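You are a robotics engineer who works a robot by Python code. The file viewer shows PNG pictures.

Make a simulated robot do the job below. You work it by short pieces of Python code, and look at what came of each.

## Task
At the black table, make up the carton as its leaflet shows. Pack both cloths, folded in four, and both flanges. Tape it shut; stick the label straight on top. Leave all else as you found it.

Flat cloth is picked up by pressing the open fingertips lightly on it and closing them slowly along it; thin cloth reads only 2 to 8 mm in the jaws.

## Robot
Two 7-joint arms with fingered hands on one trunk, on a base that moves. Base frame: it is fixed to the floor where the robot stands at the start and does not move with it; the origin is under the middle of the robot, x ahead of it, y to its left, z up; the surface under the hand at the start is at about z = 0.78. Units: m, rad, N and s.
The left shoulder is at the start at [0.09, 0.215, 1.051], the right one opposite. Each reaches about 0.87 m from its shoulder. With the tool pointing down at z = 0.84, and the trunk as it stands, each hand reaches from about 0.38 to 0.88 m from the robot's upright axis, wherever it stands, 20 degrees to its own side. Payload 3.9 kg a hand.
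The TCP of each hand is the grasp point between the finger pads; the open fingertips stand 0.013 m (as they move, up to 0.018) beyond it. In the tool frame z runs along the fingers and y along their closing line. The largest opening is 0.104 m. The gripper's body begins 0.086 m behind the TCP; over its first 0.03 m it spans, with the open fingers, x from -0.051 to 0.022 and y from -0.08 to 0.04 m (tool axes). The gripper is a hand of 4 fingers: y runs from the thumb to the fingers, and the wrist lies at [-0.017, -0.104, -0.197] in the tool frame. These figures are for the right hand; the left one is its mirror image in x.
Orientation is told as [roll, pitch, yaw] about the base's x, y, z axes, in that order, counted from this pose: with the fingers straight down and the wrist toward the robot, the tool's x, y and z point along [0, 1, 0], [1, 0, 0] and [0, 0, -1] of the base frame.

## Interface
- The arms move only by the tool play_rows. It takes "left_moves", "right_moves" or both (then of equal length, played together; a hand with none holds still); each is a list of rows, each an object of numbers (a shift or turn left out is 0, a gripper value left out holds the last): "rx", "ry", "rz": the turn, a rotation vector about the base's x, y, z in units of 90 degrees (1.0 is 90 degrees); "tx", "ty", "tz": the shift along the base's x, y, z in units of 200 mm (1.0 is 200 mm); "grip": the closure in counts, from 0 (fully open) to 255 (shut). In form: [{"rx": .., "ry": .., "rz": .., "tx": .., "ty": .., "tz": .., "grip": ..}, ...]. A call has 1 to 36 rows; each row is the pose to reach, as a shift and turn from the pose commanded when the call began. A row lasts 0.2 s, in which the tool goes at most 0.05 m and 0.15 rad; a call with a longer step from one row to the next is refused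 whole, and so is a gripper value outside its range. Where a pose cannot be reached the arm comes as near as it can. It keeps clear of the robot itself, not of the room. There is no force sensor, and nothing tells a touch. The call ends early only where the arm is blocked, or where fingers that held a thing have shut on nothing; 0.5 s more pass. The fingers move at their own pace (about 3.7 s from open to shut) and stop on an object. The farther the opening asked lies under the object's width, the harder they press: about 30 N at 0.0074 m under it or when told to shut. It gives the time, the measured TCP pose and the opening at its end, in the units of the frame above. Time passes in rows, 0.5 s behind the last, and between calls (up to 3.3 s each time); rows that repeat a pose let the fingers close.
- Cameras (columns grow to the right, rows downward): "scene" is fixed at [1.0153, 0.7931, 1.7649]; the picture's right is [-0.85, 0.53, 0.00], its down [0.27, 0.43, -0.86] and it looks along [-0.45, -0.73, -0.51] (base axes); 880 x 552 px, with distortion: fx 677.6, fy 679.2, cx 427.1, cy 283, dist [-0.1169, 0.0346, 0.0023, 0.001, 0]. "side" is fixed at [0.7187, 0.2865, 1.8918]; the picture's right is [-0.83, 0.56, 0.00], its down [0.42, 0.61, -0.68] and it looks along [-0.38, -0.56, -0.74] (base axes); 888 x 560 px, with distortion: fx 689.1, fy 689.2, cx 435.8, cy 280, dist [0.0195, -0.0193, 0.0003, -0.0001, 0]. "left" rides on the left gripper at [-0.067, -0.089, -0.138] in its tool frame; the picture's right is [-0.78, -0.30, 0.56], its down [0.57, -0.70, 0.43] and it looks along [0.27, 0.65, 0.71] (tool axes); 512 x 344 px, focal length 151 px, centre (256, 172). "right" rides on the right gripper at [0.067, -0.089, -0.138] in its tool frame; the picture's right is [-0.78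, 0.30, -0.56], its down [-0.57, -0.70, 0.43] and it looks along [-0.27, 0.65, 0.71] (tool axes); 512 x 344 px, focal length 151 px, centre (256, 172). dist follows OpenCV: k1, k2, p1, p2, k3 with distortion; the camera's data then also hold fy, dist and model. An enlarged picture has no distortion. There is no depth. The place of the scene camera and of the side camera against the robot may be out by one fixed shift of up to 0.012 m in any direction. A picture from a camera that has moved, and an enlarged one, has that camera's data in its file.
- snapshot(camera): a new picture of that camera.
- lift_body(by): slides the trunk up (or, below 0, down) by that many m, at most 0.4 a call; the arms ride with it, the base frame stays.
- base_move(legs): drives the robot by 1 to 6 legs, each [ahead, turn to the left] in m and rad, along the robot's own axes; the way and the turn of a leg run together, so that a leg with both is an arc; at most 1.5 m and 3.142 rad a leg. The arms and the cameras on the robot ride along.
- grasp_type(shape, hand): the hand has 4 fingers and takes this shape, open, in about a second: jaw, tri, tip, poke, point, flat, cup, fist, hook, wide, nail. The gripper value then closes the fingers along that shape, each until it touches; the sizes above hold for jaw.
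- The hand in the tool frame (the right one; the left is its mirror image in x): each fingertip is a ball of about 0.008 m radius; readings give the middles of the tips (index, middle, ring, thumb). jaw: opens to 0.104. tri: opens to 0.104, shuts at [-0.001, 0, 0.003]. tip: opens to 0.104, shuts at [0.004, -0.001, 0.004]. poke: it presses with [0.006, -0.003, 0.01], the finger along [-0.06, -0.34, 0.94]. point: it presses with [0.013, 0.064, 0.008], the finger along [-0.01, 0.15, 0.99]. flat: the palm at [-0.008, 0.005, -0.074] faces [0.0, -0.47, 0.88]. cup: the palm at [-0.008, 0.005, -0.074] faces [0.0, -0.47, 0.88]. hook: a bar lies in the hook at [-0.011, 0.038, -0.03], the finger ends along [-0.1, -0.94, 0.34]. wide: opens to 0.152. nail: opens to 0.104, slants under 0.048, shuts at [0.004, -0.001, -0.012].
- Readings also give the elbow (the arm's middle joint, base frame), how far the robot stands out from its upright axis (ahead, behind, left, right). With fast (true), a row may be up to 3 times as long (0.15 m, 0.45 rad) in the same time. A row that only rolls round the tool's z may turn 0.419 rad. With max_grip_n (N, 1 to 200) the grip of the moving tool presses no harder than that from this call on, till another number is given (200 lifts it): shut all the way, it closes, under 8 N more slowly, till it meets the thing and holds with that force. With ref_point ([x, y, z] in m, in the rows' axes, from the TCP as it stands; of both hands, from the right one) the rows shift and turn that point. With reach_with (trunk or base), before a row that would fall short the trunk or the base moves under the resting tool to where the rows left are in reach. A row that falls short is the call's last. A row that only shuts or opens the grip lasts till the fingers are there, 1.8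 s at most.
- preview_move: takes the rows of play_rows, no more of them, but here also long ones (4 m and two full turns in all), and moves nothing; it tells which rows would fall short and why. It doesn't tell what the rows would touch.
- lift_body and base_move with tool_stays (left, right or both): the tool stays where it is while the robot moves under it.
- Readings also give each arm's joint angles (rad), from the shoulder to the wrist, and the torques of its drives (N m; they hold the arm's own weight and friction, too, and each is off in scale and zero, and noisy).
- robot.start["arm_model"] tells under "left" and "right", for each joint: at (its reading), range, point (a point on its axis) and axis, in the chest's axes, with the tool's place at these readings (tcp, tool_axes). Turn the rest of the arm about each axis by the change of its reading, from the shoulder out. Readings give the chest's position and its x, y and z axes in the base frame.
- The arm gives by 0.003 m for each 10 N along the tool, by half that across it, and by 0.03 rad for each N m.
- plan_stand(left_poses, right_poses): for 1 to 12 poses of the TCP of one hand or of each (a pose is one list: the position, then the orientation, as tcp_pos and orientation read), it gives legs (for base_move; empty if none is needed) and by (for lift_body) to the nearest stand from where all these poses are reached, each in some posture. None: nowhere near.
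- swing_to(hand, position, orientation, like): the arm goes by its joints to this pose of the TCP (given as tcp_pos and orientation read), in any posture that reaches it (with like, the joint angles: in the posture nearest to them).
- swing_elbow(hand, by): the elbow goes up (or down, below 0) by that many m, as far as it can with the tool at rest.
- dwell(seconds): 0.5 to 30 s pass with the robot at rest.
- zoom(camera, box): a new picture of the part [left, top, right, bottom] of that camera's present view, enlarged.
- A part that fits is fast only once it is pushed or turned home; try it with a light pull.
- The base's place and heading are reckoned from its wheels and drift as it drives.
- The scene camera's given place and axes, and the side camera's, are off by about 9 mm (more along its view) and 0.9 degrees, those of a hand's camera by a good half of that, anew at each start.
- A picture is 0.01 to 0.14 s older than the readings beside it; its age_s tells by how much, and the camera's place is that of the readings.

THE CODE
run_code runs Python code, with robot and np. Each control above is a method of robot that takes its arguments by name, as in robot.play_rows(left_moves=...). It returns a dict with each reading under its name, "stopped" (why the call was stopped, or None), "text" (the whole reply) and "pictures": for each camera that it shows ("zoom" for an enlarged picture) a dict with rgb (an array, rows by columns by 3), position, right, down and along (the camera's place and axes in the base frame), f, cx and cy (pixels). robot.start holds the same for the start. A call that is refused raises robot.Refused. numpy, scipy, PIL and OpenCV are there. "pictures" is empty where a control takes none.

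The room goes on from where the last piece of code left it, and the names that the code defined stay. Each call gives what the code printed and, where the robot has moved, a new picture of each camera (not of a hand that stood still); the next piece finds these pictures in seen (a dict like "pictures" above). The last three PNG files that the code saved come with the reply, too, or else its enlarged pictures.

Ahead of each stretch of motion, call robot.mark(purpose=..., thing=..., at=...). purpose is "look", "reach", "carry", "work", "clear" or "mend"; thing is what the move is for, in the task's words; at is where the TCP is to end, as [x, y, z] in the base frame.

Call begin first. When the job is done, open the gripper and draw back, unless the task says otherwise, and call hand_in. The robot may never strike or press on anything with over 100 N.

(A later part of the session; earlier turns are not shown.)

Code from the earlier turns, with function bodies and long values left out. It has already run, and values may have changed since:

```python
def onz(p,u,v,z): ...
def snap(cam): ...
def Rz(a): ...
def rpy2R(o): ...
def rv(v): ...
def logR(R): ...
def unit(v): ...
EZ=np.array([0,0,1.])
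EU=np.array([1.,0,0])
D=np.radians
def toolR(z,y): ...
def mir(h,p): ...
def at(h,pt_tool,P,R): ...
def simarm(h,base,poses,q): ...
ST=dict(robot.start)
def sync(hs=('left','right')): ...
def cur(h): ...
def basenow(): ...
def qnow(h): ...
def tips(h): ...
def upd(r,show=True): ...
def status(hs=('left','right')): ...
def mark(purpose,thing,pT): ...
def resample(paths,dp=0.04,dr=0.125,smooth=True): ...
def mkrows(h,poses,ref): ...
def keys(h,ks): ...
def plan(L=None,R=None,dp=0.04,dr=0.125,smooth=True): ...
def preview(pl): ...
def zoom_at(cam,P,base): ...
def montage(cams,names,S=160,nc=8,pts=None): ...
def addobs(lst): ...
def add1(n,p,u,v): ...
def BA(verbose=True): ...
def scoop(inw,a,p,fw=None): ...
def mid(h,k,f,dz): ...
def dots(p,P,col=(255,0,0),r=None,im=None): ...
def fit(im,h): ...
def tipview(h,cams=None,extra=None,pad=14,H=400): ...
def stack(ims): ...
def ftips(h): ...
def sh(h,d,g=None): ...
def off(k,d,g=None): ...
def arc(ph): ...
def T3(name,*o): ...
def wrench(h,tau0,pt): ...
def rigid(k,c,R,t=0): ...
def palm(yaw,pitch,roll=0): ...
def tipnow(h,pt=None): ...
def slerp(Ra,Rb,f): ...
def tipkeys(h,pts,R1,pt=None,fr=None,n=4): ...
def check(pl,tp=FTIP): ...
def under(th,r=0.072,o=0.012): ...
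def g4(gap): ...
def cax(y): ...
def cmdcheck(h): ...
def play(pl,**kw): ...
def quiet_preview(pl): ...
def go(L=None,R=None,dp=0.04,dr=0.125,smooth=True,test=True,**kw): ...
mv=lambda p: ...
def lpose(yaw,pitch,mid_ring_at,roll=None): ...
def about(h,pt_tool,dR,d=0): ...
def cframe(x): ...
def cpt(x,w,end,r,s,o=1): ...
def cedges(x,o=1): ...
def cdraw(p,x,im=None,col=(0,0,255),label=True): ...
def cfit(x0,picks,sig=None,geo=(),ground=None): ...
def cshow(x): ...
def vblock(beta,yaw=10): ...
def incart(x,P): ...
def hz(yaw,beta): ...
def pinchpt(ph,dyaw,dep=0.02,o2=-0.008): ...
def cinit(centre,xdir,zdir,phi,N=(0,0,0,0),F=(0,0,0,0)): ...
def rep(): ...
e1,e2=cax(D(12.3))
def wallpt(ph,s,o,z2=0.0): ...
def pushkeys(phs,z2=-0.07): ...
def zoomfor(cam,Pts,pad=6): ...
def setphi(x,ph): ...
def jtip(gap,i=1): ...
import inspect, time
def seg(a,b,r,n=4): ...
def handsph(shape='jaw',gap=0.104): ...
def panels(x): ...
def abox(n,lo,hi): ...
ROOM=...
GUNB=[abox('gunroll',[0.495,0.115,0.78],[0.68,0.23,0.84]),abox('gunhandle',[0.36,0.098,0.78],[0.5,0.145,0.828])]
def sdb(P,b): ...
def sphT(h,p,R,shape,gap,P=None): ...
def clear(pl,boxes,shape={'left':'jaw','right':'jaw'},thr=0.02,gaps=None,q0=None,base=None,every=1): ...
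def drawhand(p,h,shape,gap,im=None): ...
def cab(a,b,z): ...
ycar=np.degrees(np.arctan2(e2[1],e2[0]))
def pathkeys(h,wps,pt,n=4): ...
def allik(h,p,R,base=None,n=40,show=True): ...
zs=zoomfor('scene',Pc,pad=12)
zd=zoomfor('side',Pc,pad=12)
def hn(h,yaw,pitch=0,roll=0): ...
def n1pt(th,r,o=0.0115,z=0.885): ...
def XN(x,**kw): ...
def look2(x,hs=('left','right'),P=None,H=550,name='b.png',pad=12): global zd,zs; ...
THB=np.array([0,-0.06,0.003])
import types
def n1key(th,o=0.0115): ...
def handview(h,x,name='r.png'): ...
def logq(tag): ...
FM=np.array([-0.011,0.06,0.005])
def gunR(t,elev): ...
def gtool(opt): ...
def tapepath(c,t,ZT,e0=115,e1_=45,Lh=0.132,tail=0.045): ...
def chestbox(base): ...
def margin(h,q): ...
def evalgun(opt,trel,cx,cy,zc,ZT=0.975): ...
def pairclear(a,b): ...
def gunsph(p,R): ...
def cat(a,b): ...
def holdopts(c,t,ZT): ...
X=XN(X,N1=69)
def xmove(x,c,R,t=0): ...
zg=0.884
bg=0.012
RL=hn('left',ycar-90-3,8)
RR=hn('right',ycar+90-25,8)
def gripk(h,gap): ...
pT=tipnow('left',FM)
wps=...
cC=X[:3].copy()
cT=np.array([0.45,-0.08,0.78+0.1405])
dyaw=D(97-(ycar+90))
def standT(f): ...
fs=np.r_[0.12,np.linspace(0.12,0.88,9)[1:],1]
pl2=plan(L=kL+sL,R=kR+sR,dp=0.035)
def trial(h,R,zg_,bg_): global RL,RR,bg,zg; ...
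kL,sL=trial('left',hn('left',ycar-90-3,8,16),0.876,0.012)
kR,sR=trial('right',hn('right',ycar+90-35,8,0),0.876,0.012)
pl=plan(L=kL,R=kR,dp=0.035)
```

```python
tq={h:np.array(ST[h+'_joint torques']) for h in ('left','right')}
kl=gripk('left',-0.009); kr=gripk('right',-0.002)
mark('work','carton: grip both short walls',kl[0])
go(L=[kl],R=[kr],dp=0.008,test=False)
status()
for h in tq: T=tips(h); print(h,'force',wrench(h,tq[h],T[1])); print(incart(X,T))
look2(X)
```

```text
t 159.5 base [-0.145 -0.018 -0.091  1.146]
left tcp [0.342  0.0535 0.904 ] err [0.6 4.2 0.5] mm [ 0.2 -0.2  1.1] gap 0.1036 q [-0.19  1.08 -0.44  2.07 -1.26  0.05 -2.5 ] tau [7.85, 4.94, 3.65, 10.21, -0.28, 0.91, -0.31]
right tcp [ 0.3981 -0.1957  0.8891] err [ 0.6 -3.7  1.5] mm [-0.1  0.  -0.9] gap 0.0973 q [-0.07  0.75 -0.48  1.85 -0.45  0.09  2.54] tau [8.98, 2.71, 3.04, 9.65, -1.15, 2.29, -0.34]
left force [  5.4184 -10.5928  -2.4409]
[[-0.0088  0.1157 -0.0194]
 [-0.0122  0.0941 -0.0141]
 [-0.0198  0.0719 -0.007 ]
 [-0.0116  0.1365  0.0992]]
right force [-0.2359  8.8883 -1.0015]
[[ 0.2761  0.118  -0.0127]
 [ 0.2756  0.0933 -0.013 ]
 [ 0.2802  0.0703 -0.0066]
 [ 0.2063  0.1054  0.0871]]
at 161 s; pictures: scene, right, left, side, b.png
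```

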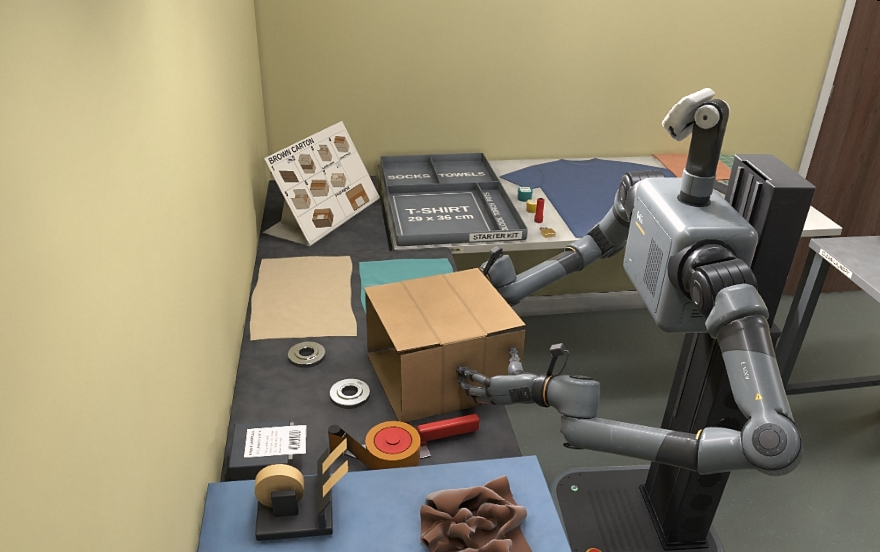

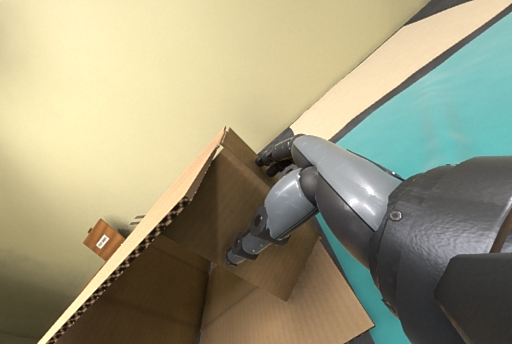

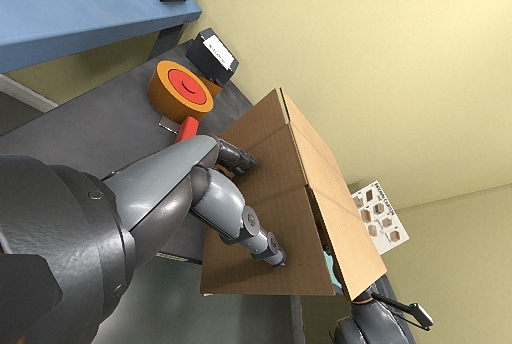

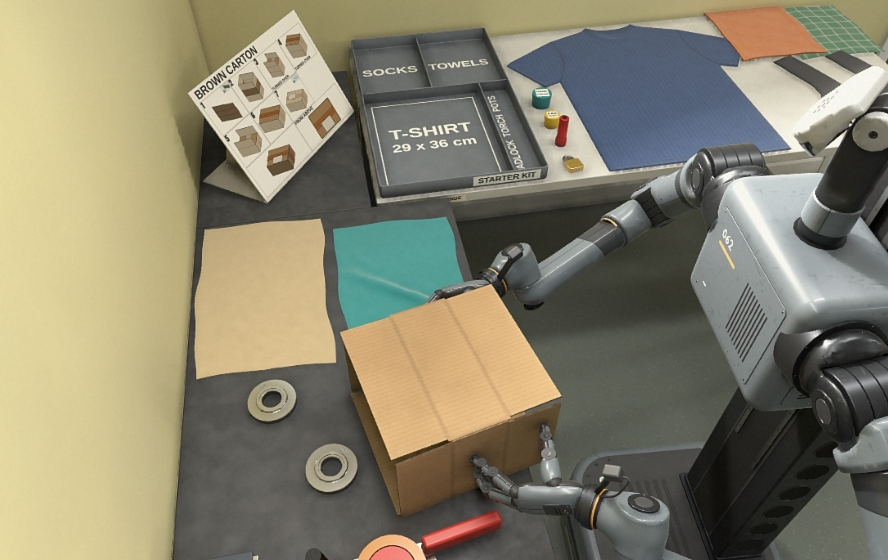

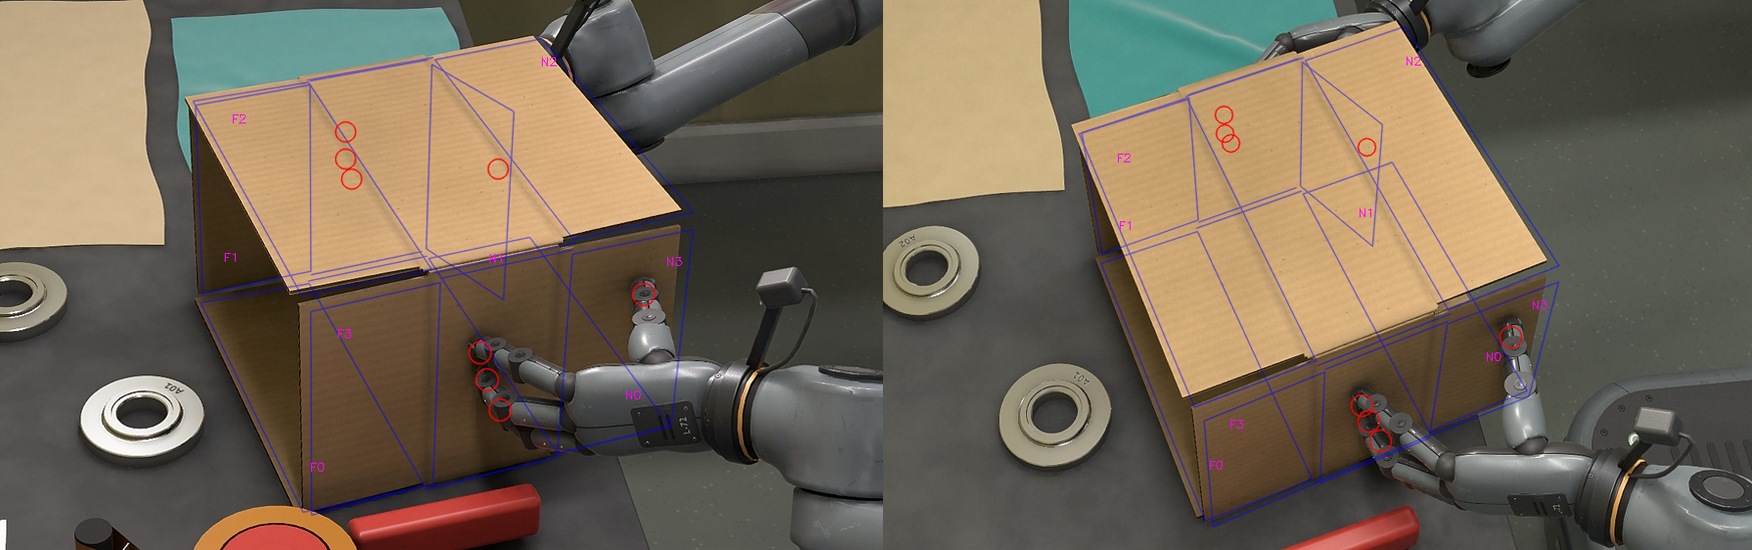

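```python
X=xmove(setphi(X,88),X[:3],np.eye(3),-e1*0.003+e2*0.003)
cC=X[:3].copy()
k0={h:cur(h)+(0,) for h in ('left','right')}
fs=np.r_[0.12,np.linspace(0.12,0.88,13)[1:]]
sL=[rigid(k0['left'],cC,*standT(f)) for f in fs]; sR=[rigid(k0['right'],cC,*standT(f)) for f in fs]
pl=plan(L=sL,R=sR,dp=0.025,dr=0.09)
print(len(pl['left']),quiet_preview(pl).split('\n')[0])
for f in fs[::2]:
    x=xmove(X,cC,*standT(f)); P=np.array([cpt(x,w,e,1,s) for w in range(4) for e in 'NF' for s in (0,1)])
    print(round(f,2),'low %.3f'%P[:,2].min(),'far %.3f'%P[:,0].max(),'left %.3f'%P[:,1].max())
mark('carry','carton: stand it up',sR[-1][0])
play(pl); X=xmove(X,cC,*standT(0.88))
status(); look2(X)
```

```text
20 every row is in reach
0.12 low 0.802 far 0.581 left 0.080
0.25 low 0.805 far 0.604 left 0.077
0.37 low 0.805 far 0.617 left 0.076
0.5 low 0.804 far 0.619 left 0.074
0.63 low 0.804 far 0.609 left 0.070
0.75 low 0.803 far 0.589 left 0.065
0.88 low 0.802 far 0.560 left 0.060
t 168.2 base [-0.144 -0.018 -0.091  1.151]
left tcp [0.4624 0.0718 0.9865] err [ 0.5  5.2 -1.4] mm [1.2 0.4 0. ] gap 0.0914 q [ 0.95  1.16 -1.1   1.27 -0.63  1.31 -1.34] tau [19.02, 2.89, 9.43, 6.22, 2.06, -0.26, -0.39]
right tcp [ 0.4766 -0.1859  0.9851] err [ 0.3 -4.6  0.6] mm [-1.2 -0.  -0.4] gap 0.1008 q [ 1.4   0.87 -1.14  1.29  1.87 -1.62  1.98] tau [22.3, -0.4, 11.61, 3.13, 1.68, 1.14, -0.26]
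at 170 s; pictures: scene, right, left, side, b.png
```

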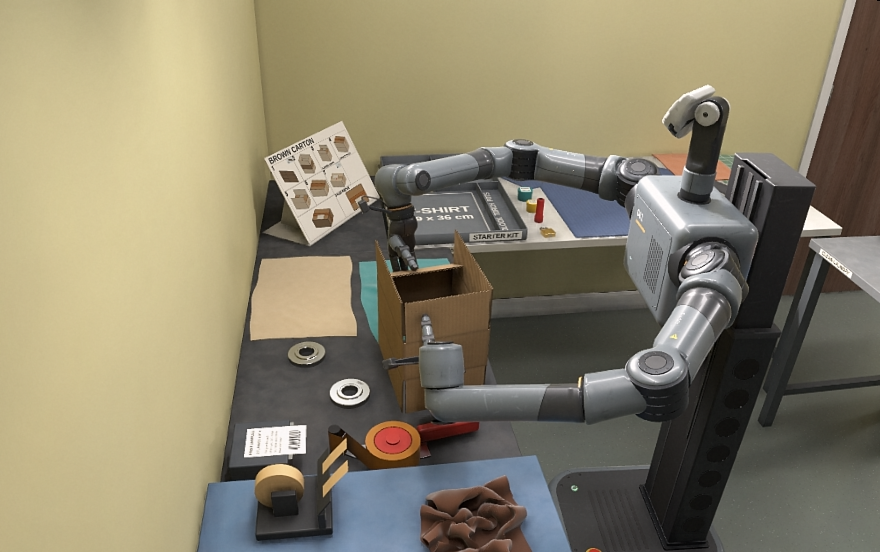

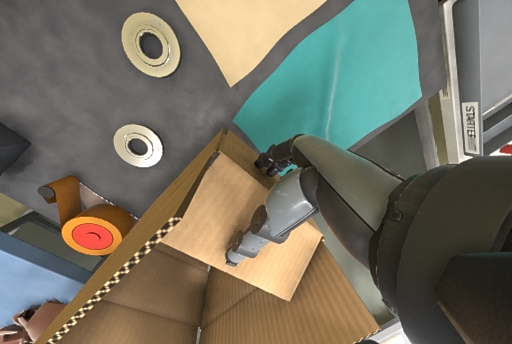

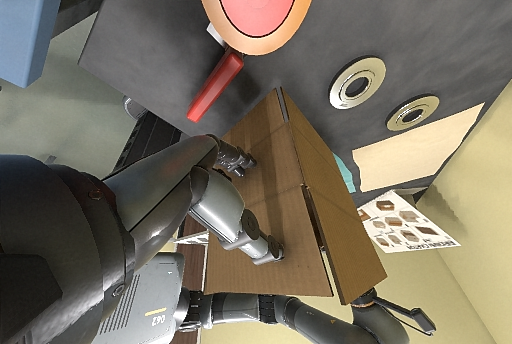

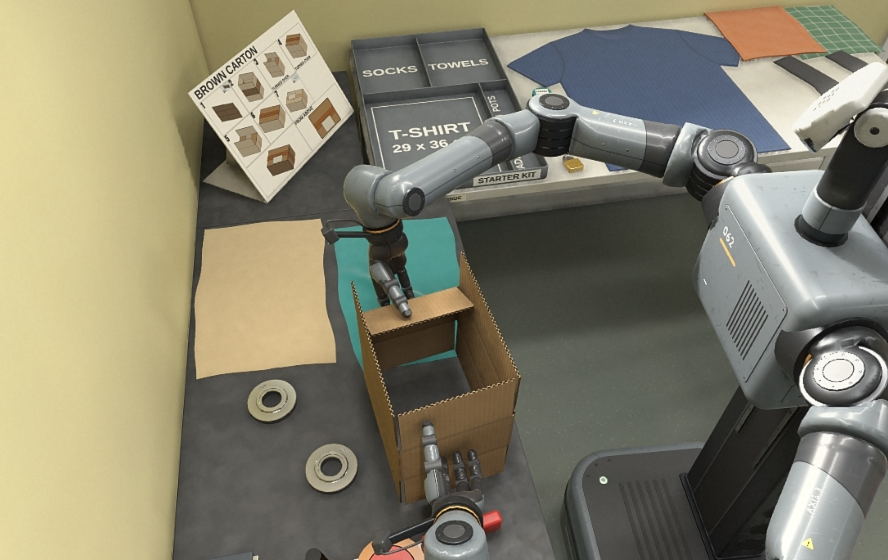

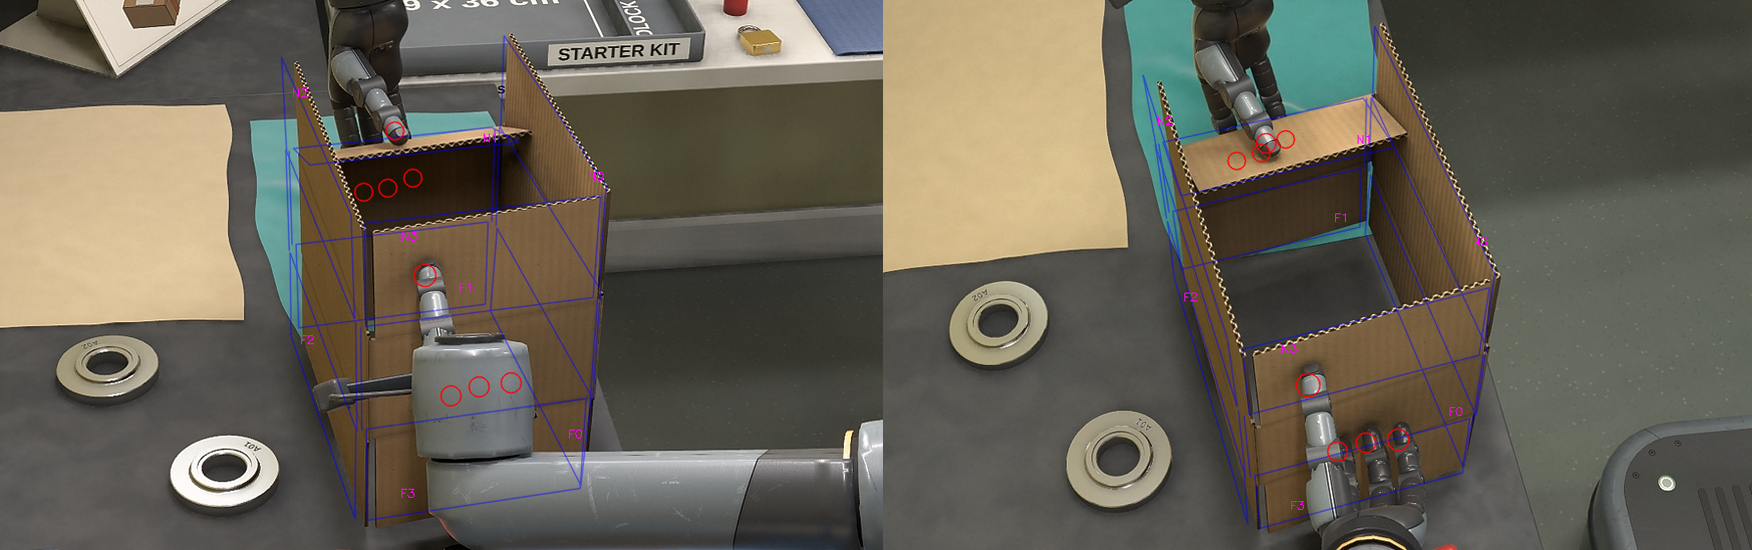

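```python
def pk(lst,H=550,ims=None):
    ims=ims or (zs,zd); out=[]
    for u,v,key in lst:
        x0=0
        for z in ims:
            h,w=np.asarray(z['rgb']).shape[:2]; W=int(w*H/h)
            if u<x0+W: s=h/H; out.append((z,(u-x0+0.5)*s-0.5,(v+0.5)*s-0.5,key)); break
            x0+=W
    return out
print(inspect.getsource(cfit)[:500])
picks=pk([(297,62,(2,'N',1,0,0.5)),(365,228,(2,'N',1,1,0.5)),(511,34,(0,'N',1,1,0.5)),(608,188,(0,'N',1,0,0.5)),(375,232,(3,'N',1,0,0.5)),(600,197,(3,'N',1,1,0.5)),(377,525,(3,'F',1,0,1)),(366,527,(2,'F',1,1,1)),
 (1160,82,(2,'N',1,0,0.5)),(1247,355,(2,'N',1,1,0.5)),(1382,24,(0,'N',1,1,0.5)),(1497,274,(0,'N',1,0,0.5)),(1256,353,(3,'N',1,0,0.5)),(1488,282,(3,'N',1,1,0.5)),(1200,191,(1,'N',1,1,0.5)),(1407,134,(1,'N',1,0,0.5)),(1260,528,(3,'F',1,0,1)),
 (370,333,(3,'N',0,0,1)),(1253,421,(3,'N',0,0,1)),(1372,96,(1,'N',0,0,1))])
X2=cfit(X,picks)
cshow(X); print([cpt(X2,w,'F',1,s).round(3) for w in (0,2) for s in (0,1)])
```

```text
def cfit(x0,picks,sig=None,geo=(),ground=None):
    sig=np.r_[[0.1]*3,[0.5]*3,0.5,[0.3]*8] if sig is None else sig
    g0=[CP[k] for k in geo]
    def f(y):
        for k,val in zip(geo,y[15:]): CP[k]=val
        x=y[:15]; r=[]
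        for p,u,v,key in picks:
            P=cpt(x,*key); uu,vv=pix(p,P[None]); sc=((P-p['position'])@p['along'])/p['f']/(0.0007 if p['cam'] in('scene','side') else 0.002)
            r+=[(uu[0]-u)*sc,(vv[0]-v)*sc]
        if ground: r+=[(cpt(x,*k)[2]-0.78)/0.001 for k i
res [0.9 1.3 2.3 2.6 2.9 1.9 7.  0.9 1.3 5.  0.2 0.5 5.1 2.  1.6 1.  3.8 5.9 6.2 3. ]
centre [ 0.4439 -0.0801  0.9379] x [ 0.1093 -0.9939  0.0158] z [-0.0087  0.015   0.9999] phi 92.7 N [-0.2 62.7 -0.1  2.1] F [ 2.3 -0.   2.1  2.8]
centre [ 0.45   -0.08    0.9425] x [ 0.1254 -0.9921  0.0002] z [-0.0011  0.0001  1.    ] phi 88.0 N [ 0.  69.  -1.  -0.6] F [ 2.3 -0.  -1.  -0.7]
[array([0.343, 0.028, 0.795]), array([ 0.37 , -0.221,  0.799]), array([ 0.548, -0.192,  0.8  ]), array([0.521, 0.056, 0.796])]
at 170 s; pictures: none, as the robot has not moved
```

```python
for p,u,v,k in pk([(1370,236,0),(1290,246,0),(1215,257,0),(1184,262,0),(300,336,0)]): print(onz(p,u,v,0.782))
pr_=snap('right'); 
for u,v in ((232,121),(431,97)): print('hand cam',onz(pr_,u,v,0.782))
```

```text
[ 0.3687 -0.2224  0.782 ]
[ 0.4467 -0.2255  0.782 ]
[ 0.5193 -0.2266  0.782 ]
[ 0.5491 -0.2265  0.782 ]
[ 0.5505 -0.2221  0.782 ]
hand cam [ 0.5542 -0.2148  0.782 ]
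hand cam [ 0.2926 -0.6425  0.782 ]
at 172 s; pictures: none, as the robot has not moved
```

```python
X=X2.copy(); X[2]+=0.003
cC=X[:3].copy(); zc_=rv(X[3:6])[:,2]
dR=Rz(D(-1.0))@rv(np.cross(zc_,EZ)*0.8); tt=np.array([0.003,0.003,0.9205-X[2]-0.0015])
k0={h:cur(h)+(0,) for h in ('left','right')}
tq={h:np.array(ST[h+'_joint torques']) for h in ('left','right')}
kl=rigid(k0['left'],cC,dR,tt); kr=rigid(k0['right'],cC,dR,tt)
mark('carry','carton: stand it up',kr[0])
go(L=[kl],R=[kr],dp=0.008)
X=xmove(X,cC,dR,tt+EZ*0.0015); cshow(X)
status()
for h in tq: T=tips(h); print(h,'dforce',wrench(h,tq[h],T[1])); print(incart(X,T))
look2(X)
```

```text
centre [ 0.4469 -0.0771  0.9205] x [ 0.092  -0.9958  0.0032] z [-0.0017  0.003   1.    ] phi 92.7 N [-0.2 62.7 -0.1  2.1] F [ 2.3 -0.   2.1  2.8]
t 173.9 base [-0.144 -0.018 -0.093  1.151]
left tcp [0.4683 0.0741 0.9673] err [ 0.5  5.4 -0.3] mm [1.2 0.4 0.2] gap 0.0914 q [ 0.95  1.11 -1.12  1.2  -0.65  1.34 -1.37] tau [17.7, 1.98, 8.1, 5.91, 1.38, -0.15, -0.27]
right tcp [ 0.4778 -0.1849  0.9629] err [ 0.  -5.5  1.8] mm [-1.3 -0.5 -0.2] gap 0.1008 q [ 1.36  0.86 -1.14  1.29  1.86 -1.58  1.98] tau [20.78, -0.74, 11.45, 3.82, 1.91, 1.32, -0.37]
left dforce [-0.7353 -0.0491 -2.8671]
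[[-0.0205  0.1202 -0.0103]
 [-0.0217  0.0981 -0.0041]
 [-0.0305  0.0755  0.0002]
 [-0.0215  0.1419  0.101 ]]
right dforce [ 0.1158  1.2344 -2.1374]
[[ 0.2636  0.123  -0.006 ]
 [ 0.2674  0.1006 -0.008 ]
 [ 0.2725  0.0768 -0.0041]
 [ 0.199   0.1109  0.0903]]
at 176 s; pictures: scene, right, left, side, b.png
```

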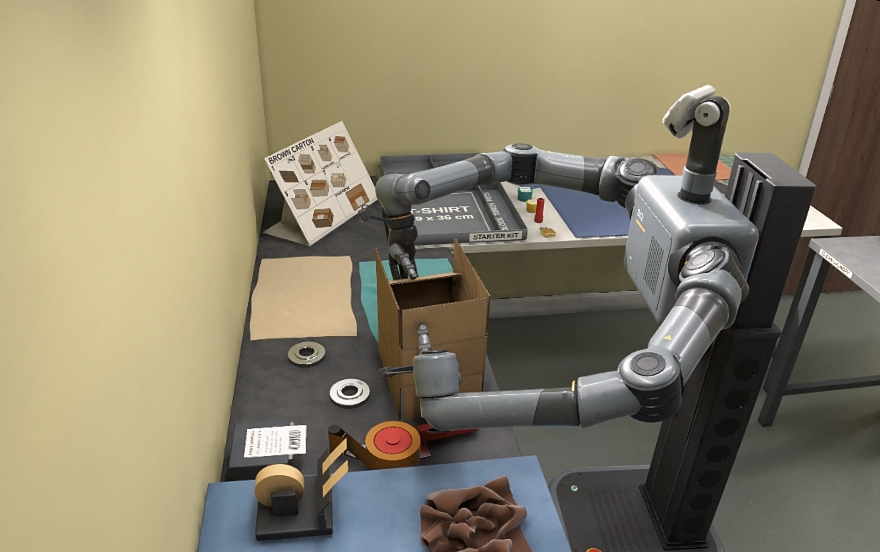

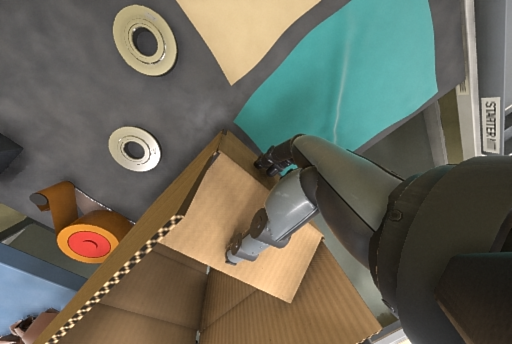

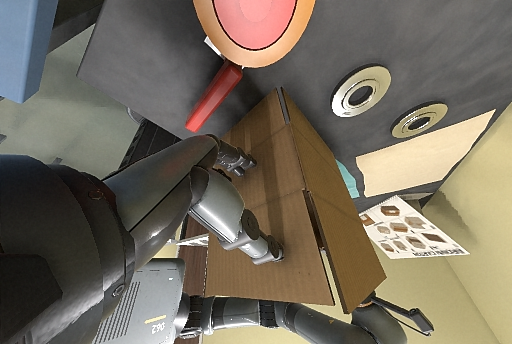

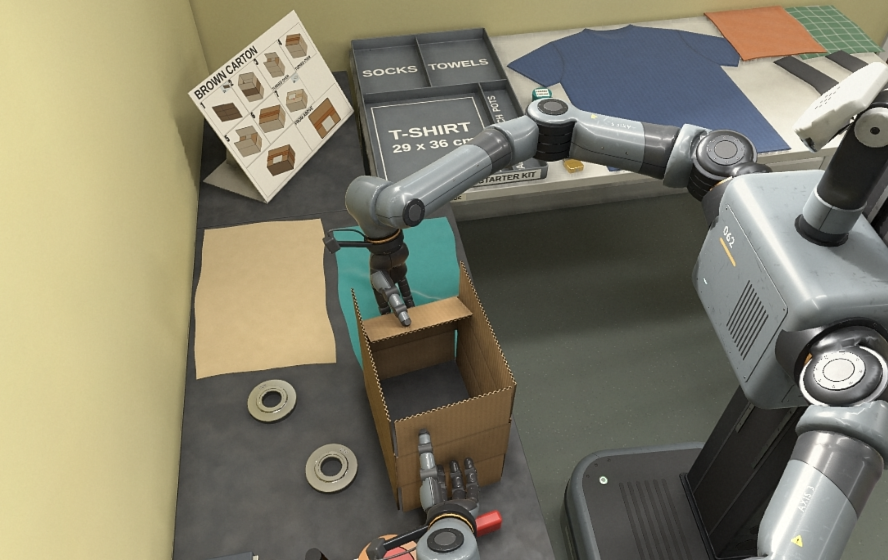

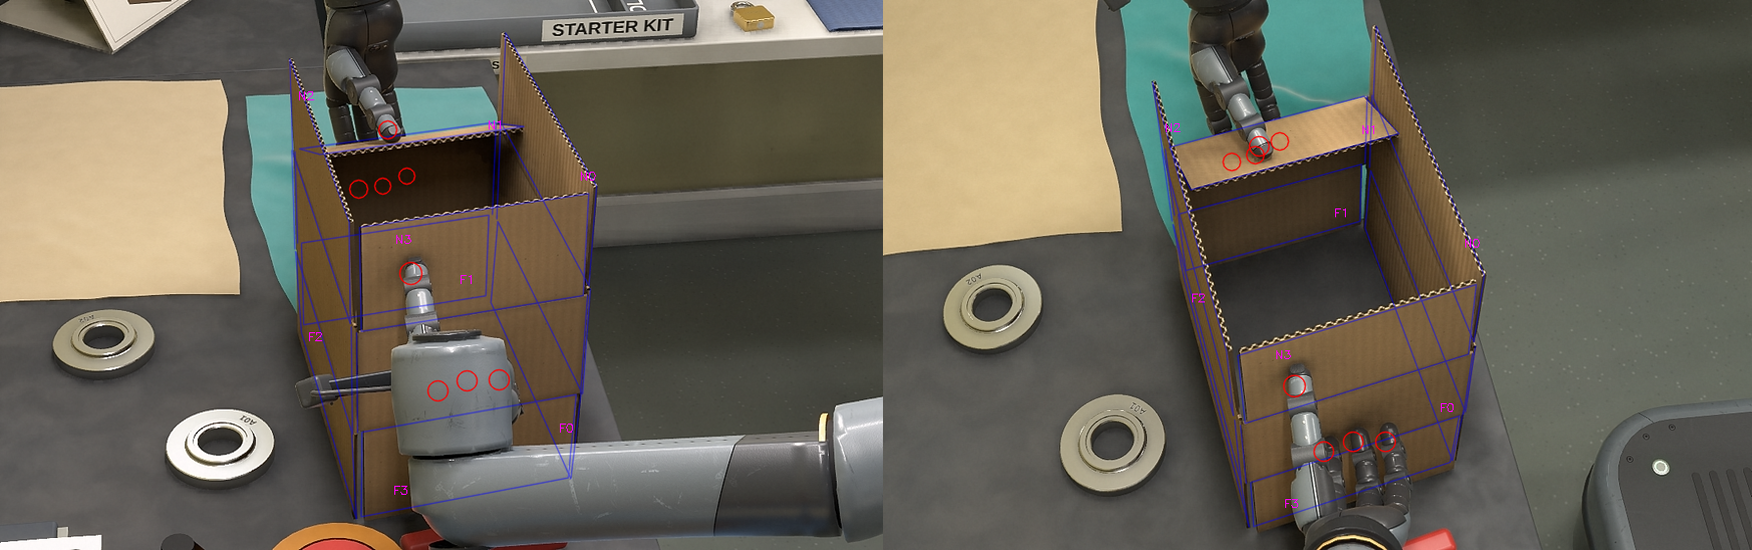

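```python
_handsph=handsph
def handsph(shape='jaw',gap=0.104):
    S,N=_handsph(shape,gap); A=np.array(seg([0.02,-0.08,-0.165],[0.063,-0.1,-0.15],0.009,4)); return np.vstack([S,A]),N+['rod']*4
def flapframe(x,w,end):
    a=cpt(x,w,end,0,0,0); b=cpt(x,w,end,0,1,0); up=rv(x[3:6])[:,2]*(1 if end=='N' else -1); d=unit(b-a); nin=np.cross(rv(x[3:6])[:,2],d)
    return (a+b)/2,nin,up,d
def flappt(x,w,end,th,r,o=0.0115,lat=0.0,latdir=None):
    H,nin,up,d=flapframe(x,w,end); t=D(th)
    if latdir is not None and d@latdir<0: d=-d
    return H+d*lat+r*(up*np.cos(t)+nin*np.sin(t))+o*(-nin*np.cos(t)+up*np.sin(t))
def Rbeta(x,w,end,beta,tilt=0,latdir=EU):
    """thumb-up hand at flap w; tilt>0 leans the wrist toward latdir"""
    H,nin,up,d=flapframe(x,w,end); b=D(beta); d=d if d@latdir>0 else -d
    return rv(np.cross(up,d)*D(tilt))@toolR(nin*np.cos(b)-up*np.sin(b),-up*np.cos(b)-nin*np.sin(b))
def thumb(gap): return jtip(gap,3)+np.array([0,0,0.002])
res=[]
for gap in (0.06,0.07,0.08,0.104):
  for be in (52,58,64,70):
    for lat,tilt in ((0.015,0),(0,0),(-0.015,0),(-0.025,0),(0.015,-12),(0.0,-12),(0.03,15)):
        m=1; mn=''
        for th,bb in ((90,be-6),(115,be-2),(140,be)):
            R=Rbeta(X,1,'N',bb,tilt); p,_=at('right',thumb(gap),flappt(X,1,'N',th,0.058,lat=lat,latdir=EU),R)
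            C_,r,N=sphT('right',p,R,'jaw',gap); N=np.array(N); it=np.where(N=='th')[0]
            for b in panels(XN(X,N1=th)):
                d=sdb(C_,b)-r
                if b[0]=='N1': d[it[-2:]]+=0.02; d[it[:-2]]+=0.003
                if d.min()<m: m=d.min(); mn='%s%s@%d'%(N[d.argmin()],b[0],th)
        res.append((round(float(m),4),gap,be,lat,tilt,mn))
for be in (52,58,64,70): print([r for r in sorted(res,reverse=True) if r[2]==be][:5])
```

```text
[(-0.0004, 0.08, 52, 0.03, 15, 'f0W1@90'), (-0.0004, 0.08, 52, 0.015, -12, 'f0W1@90'), (-0.0004, 0.08, 52, 0, 0, 'f0W1@90'), (-0.0004, 0.08, 52, 0.0, -12, 'f0W1@90'), (-0.0004, 0.08, 52, -0.015, 0, 'f0W1@90')]
[(0.0062, 0.08, 58, 0.03, 15, 'f0W1@90'), (0.0062, 0.08, 58, 0.015, -12, 'f0W1@90'), (0.0062, 0.08, 58, 0, 0, 'f0W1@90'), (0.0062, 0.08, 58, 0.0, -12, 'f0W1@90'), (0.0062, 0.08, 58, -0.015, 0, 'f0W1@90')]
[(0.0119, 0.08, 64, -0.015, 0, 'f0W1@90'), (0.0119, 0.08, 64, -0.025, 0, 'f0W1@90'), (0.0116, 0.08, 64, 0.015, -12, 'thN1@140'), (0.0106, 0.08, 64, 0, 0, 'camN2@140'), (0.0085, 0.08, 64, 0.0, -12, 'baseN0@140')]
[(0.0144, 0.08, 70, -0.015, 0, 'thN1@140'), (0.014, 0.08, 70, 0.015, -12, 'thN1@140'), (0.0122, 0.08, 70, 0, 0, 'camN2@140'), (0.012, 0.08, 70, -0.025, 0, 'baseN0@140'), (0.01, 0.104, 70, -0.015, 0, 'thN1@140')]
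at 176 s; pictures: none, as the robot has not moved
```

```python
IM=np.array([0.0,0.06,0.0035])
cL=tipnow('left',IM); R0=cur('left')[1]
kA=[at('left',IM,cL,Rbeta(X,3,'N',b,tl))+(0,) for b,tl in ((-6,2),(-4,-8),(8,-9),(22,-9),(35,-9))]
pthL=kA[-1][0]+kA[-1][1]@mir('left',THB); pthR=tipnow('right',THB)
def flapcoord(x,w,end,P,latdir=EU):
    H,nin,up,d=flapframe(x,w,end); d=d if d@latdir>0 else -d; a,b=(P-H)@nin,(P-H)@up; rho=np.hypot(a,b)
    return np.degrees(np.arctan2(a,b)+np.arcsin(0.0115/rho)),np.sqrt(rho**2-0.0115**2),(P-H)@d
cl,cr=flapcoord(X,3,'N',pthL),flapcoord(X,1,'N',pthR); print(cl,cr)
def arc(h,w,c0,b0,ths,bes,rs,lat,tilt,t0=-9):
    out=[]
    for i,(th,be,r) in enumerate(zip(ths,bes,rs)):
        out.append(at(h,THB,flappt(X,w,'N',th,r,lat=lat,latdir=EU),Rbeta(X,w,'N',be,tilt))+(0,))
    return out
ths=(72,85,100,115,130,142); bes=(44,52,57,60,62,63)
kBL=arc('left',3,cl,35,ths,bes,np.linspace(cl[1]-0.002,0.062,6),cl[2],-9)
kBR=arc('right',1,cr,35,ths,bes,np.linspace(cr[1]-0.002,0.062,6),cr[2],-16)
pl=plan(L=kA,dp=0.02,dr=0.1); clear(pl,[b for b in panels(X) if b[0] not in('N3','W3')]+ROOM+GUNB,thr=0.015)
q1=simarm('left',basenow(),[x[:2] for x in pl['left']],qnow('left'))[-1][0]
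clear({'left':kBL,'right':kBR},lambda i:panels(XN(X,N1=ths[i],N3=ths[i]))+ROOM,q0={'left':q1},thr=0.015)
print(quiet_preview(plan(L=kA+kBL,R=[None]*len(kA)+kBR,dp=0.02,dr=0.1)).split('\n')[0])
```

```text
(np.float64(64.93592173525076), np.float64(0.06953037700101365), np.float64(0.0021080641597160713)) (np.float64(64.4785560369628), np.float64(0.07056029372869654), np.float64(0.023627175612934148))
left rows 13 ikerr 0.0000 qend [ 1.29  1.24 -1.28  1.68 -1.43  1.11 -0.67] elbow [0.1742 0.3924 1.1868] wrist [0.3964 0.1095 1.1019]
left rows 6 ikerr 0.0000 qend [ 1.5   1.02 -1.53  1.58 -1.65  1.42 -0.44] elbow [0.2171 0.332  1.2048] wrist [0.3964 0.0594 1.0652]
right rows 6 ikerr 0.0000 qend [ 1.3   0.99 -1.37  1.76  1.19 -1.33  2.47] elbow [ 0.1421 -0.4365  1.1585] wrist [ 0.4285 -0.2224  1.0603]
0 l.f1-W3 11 | l.th-N3 2 | r.f1-W1 10 | r.th-N1 2
1 l.th-N3 2 | r.th-N1 2
2 l.th-N3 2 | r.th-N1 2
3 l.th-N3 1 | r.th-N1 1
4 l.arm-N0 15 | l.th-W3 14 | l.th-N3 1 | r.th-W1 13 | r.th-N1 1
5 l.arm-N0 15 | l.th-W3 2 | l.th-N3 -1 | r.th-W1 1 | r.th-N1 -2
every row is in reach
at 178 s; pictures: scene, side
```

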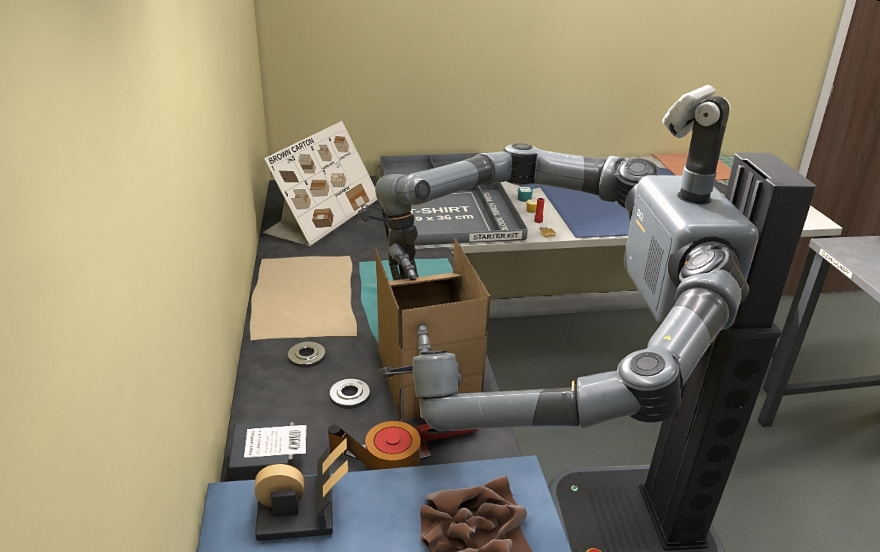

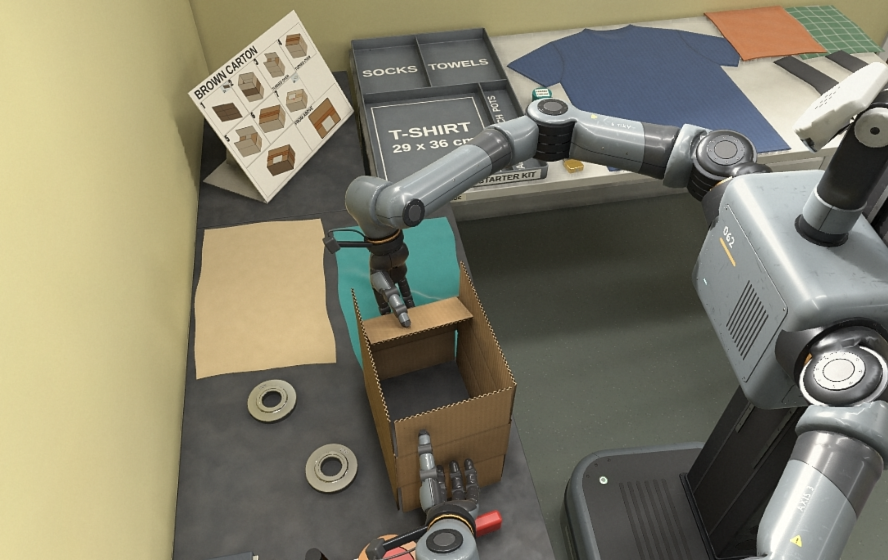

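```python
mark('work','carton: fold the second short flap in',kA[-1][0])
go(L=kA,dp=0.02,dr=0.11)
status(); X=XN(X,N3=60); look2(X)
for h,w in (('left',3),('right',1)): print(flapcoord(X,w,'N',tips(h)[3]))
```

```text
t 182.1 base [-0.145 -0.018 -0.091  1.152]
left tcp [0.4476 0.035  0.962 ] err [0.1 3.7 1.3] mm [-100.8   15.6   80.1] gap 0.1039 q [ 1.3   1.25 -1.29  1.69 -1.42  1.1  -0.68] tau [15.77, 0.3, 8.99, 2.75, 1.02, -0.81, -0.32]
right tcp [ 0.4779 -0.1842  0.9625] err [ 0.1 -4.8  1.4] mm [94.2 -9.7 86.9] gap 0.0987 q [ 1.35  0.86 -1.14  1.3   1.85 -1.57  1.98] tau [20.96, -0.23, 11.25, 3.15, 1.74, 0.97, -0.32]
(np.float64(-54.96238339668686), np.float64(0.0414988053119385), np.float64(0.005584224141166188))
(np.float64(-53.14171404903494), np.float64(0.03957138068834924), np.float64(0.028832812525661573))
at 182 s; pictures: scene, right, left, side, b.png
```

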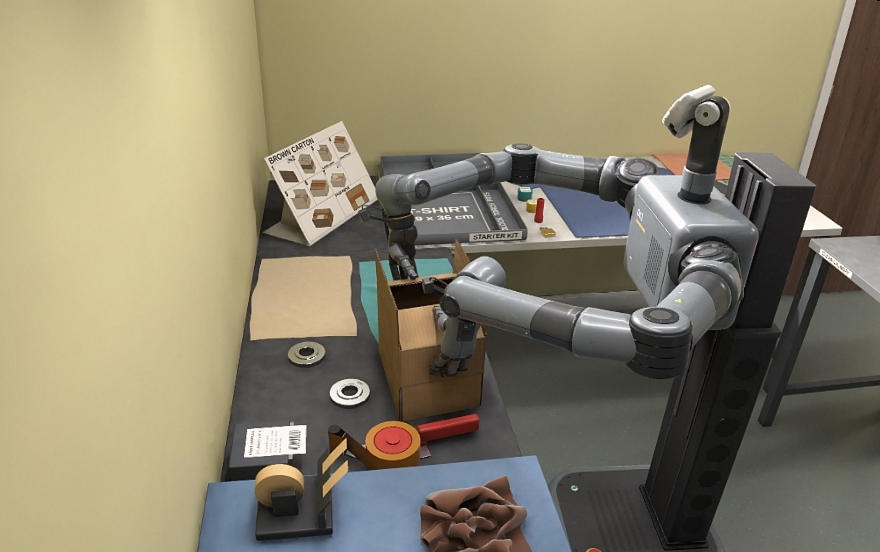

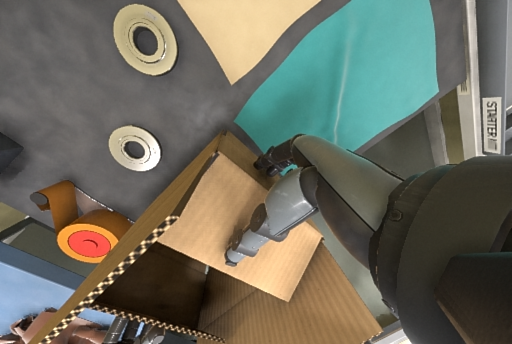

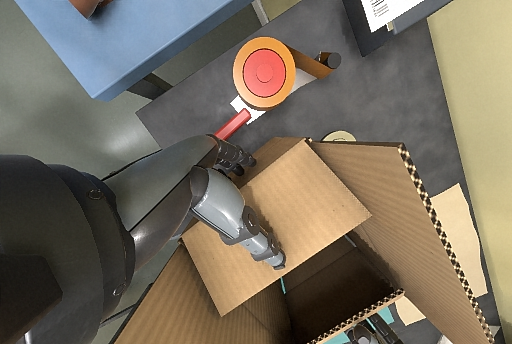

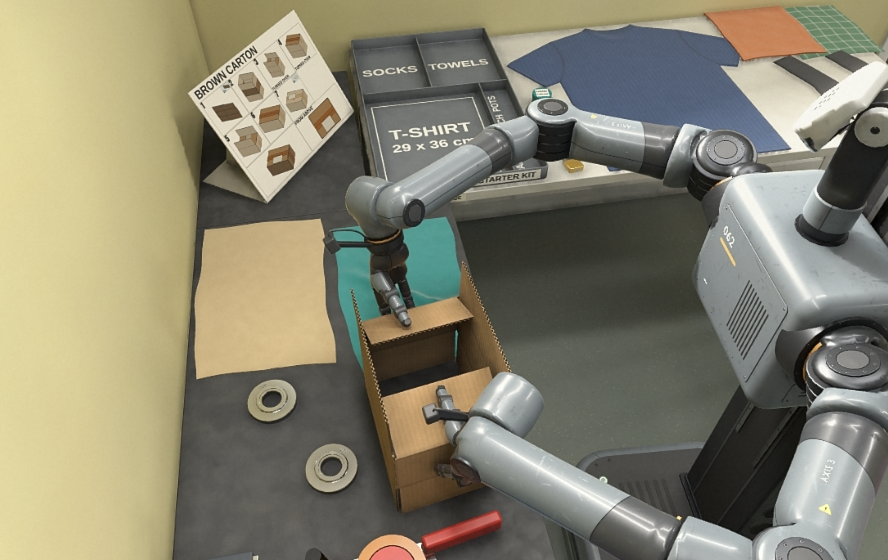

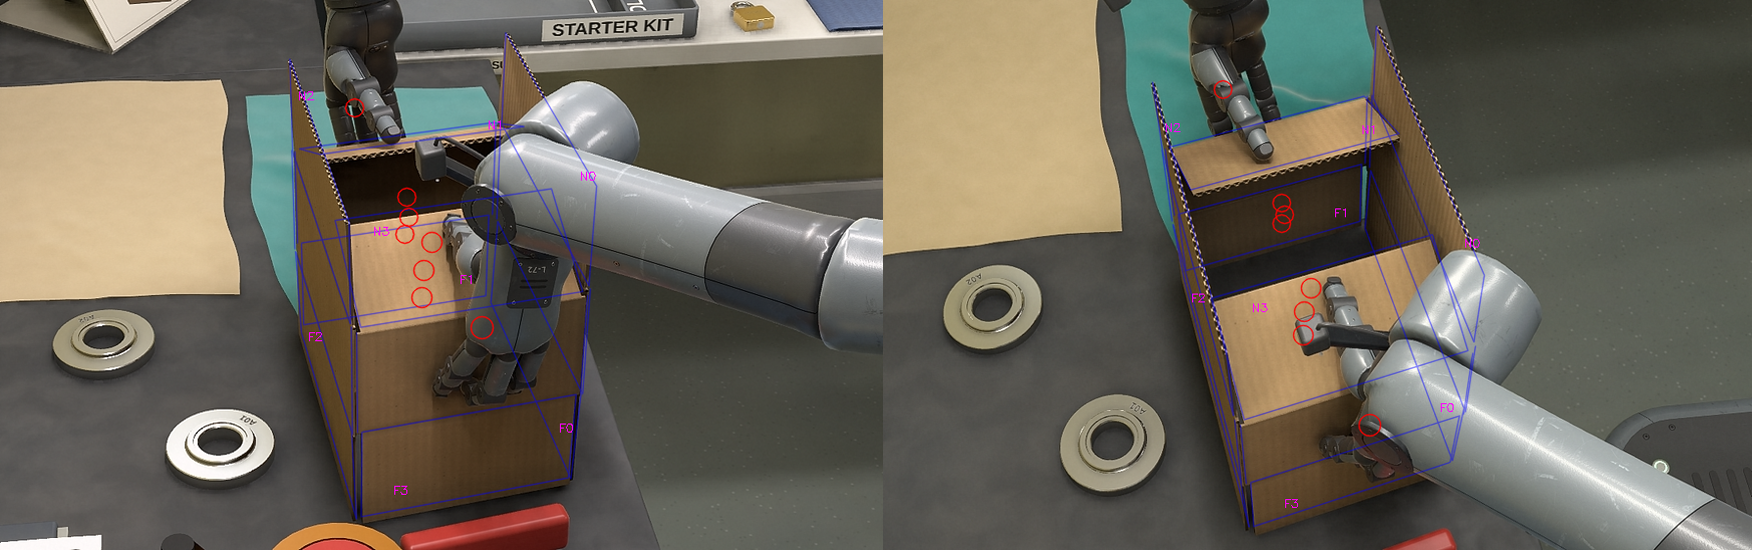

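```python
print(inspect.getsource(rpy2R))
R0=np.array([[0,1,0],[1,0,0],[0,0,-1.0]])
def allnames(c):
    s=set(c.co_names)
    for k in c.co_consts:
        if hasattr(k,'co_names'): s|=allnames(k)
    return s
used={}
for n,f in list(globals().items()):
    if isinstance(f,types.FunctionType) and f.__globals__ is globals():
        for m in allnames(f.__code__):
            if m in globals() and not isinstance(globals()[m],(types.FunctionType,types.ModuleType,type)): used.setdefault(m,[]).append(n)
print({k:v[:3] for k,v in used.items()})
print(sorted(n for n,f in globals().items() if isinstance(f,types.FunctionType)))
status()
for h,w in (('left',3),('right',1)): print(flapcoord(X,w,'N',tips(h)[3]))
```

```text
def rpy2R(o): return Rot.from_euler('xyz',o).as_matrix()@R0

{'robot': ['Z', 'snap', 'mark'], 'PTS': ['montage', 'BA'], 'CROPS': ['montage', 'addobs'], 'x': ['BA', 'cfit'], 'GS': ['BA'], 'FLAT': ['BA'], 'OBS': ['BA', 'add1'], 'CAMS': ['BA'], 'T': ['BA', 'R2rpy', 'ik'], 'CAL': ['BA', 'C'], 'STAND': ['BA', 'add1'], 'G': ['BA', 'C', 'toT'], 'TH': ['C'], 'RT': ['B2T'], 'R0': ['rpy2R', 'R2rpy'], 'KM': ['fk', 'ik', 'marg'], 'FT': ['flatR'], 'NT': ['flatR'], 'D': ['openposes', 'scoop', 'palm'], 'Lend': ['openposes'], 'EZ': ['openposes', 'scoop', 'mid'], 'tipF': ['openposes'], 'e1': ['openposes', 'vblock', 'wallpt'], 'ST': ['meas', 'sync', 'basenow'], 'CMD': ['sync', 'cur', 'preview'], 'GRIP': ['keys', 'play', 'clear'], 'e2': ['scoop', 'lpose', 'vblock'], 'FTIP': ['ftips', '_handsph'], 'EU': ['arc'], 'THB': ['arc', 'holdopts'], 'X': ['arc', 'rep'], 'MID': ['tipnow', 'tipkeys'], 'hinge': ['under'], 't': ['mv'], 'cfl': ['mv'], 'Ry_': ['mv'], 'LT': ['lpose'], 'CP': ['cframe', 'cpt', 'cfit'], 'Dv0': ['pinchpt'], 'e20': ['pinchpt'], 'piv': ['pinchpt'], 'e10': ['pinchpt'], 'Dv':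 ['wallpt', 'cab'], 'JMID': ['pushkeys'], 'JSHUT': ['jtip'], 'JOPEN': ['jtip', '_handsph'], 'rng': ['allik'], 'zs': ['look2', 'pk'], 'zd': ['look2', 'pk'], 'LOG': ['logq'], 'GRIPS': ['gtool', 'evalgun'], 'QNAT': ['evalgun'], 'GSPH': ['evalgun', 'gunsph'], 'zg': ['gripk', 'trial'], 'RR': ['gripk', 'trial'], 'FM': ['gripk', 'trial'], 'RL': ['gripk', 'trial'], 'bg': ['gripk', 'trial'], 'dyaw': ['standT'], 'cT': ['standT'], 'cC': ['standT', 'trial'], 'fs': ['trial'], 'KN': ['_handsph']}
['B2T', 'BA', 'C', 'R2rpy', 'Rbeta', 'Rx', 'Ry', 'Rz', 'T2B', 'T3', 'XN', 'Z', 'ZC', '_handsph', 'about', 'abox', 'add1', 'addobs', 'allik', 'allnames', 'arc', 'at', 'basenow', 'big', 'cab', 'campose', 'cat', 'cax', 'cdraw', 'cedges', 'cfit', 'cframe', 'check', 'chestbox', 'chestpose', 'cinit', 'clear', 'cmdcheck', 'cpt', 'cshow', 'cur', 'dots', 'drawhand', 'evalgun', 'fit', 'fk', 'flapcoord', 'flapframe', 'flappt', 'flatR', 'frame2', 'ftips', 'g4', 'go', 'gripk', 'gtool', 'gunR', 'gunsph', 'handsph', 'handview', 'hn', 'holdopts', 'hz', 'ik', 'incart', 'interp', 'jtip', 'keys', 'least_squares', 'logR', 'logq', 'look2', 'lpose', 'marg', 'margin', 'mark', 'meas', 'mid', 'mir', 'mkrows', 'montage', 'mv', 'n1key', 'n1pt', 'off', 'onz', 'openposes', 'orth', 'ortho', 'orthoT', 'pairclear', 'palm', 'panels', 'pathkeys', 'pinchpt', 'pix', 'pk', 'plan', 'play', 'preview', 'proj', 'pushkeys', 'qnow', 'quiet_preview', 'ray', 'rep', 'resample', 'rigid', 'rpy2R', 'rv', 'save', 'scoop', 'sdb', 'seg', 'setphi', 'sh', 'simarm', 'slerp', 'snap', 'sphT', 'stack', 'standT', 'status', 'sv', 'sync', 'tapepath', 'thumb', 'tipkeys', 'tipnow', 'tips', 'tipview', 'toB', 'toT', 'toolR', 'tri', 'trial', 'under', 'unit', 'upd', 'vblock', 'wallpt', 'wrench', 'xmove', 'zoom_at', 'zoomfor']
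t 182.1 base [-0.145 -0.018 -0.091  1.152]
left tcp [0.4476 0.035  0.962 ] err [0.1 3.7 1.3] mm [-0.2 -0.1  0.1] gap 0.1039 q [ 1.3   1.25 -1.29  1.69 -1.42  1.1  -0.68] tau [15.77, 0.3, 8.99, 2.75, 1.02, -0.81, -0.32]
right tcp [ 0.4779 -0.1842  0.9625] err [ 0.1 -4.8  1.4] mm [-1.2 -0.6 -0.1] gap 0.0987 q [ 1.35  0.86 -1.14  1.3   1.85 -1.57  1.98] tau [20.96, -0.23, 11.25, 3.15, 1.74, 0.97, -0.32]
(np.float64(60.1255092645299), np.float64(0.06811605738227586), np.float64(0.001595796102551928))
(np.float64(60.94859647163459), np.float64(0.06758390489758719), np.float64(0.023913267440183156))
at 182 s; pictures: none, as the robot has not moved
```

```python
import copy
SNAP={k:copy.deepcopy(globals()[k]) for k in ['TH','RT','R0','FT','NT','EZ','EU','EV','FTIP','MID','JOPEN','JSHUT','KN','THB','FM','IM','GSPH','QNAT']}
FSNAP={n:f for n,f in globals().items() if isinstance(f,types.FunctionType)}; FSNAP['D']=D
def guard():
    bad=[k for k,v in SNAP.items() if np.shape(globals()[k])!=np.shape(v) or not np.allclose(globals()[k],v)]+[n for n in FSNAP if not callable(globals()[n])]
    if bad:
        for k in bad: globals()[k]=copy.deepcopy(SNAP[k]) if k in SNAP else FSNAP[k]
        raise RuntimeError('names were overwritten and are restored: %s'%bad)
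_play=play
def play(pl,**kw): guard(); return _play(pl,**kw)
mark('work','carton: press both short flaps down',kBR[-1][0])
go(L=kBL,R=kBR,dp=0.02,dr=0.1); logq('short 142')
status(); X=XN(X,N3=140,N1=140); look2(X)
for h,w in (('left',3),('right',1)): print(flapcoord(X,w,'N',tips(h)[3]))
```

```text
t 184.6 base [-0.146 -0.017 -0.091  1.15 ]
left tcp [0.4385 0.058  0.9037] err [-1.5 -1.1  2.2] mm [-0.3 -0.   0.3] gap 0.0934 q [ 1.47  1.01 -1.47  1.58 -1.67  1.45 -0.44] tau [13.77, 4.88, 4.69, 1.34, -0.22, 1.59, -0.16]
right tcp [ 0.4889 -0.2037  0.9116] err [-1.   4.7  8.5] mm [-0.2 -0.3 -0. ] gap 0.0998 q [ 1.33  0.99 -1.38  1.77  1.21 -1.34  2.48] tau [10.75, 7.66, 3.43, -1.85, -0.35, -1.64, -0.06]
(np.float64(138.67105989180044), np.float64(0.060067071311681), np.float64(-0.000870169379620449))
(np.float64(122.98320377611982), np.float64(0.06212791656324587), np.float64(0.02035272239968519))
at 187 s; pictures: scene, right, left, side, b.png
```

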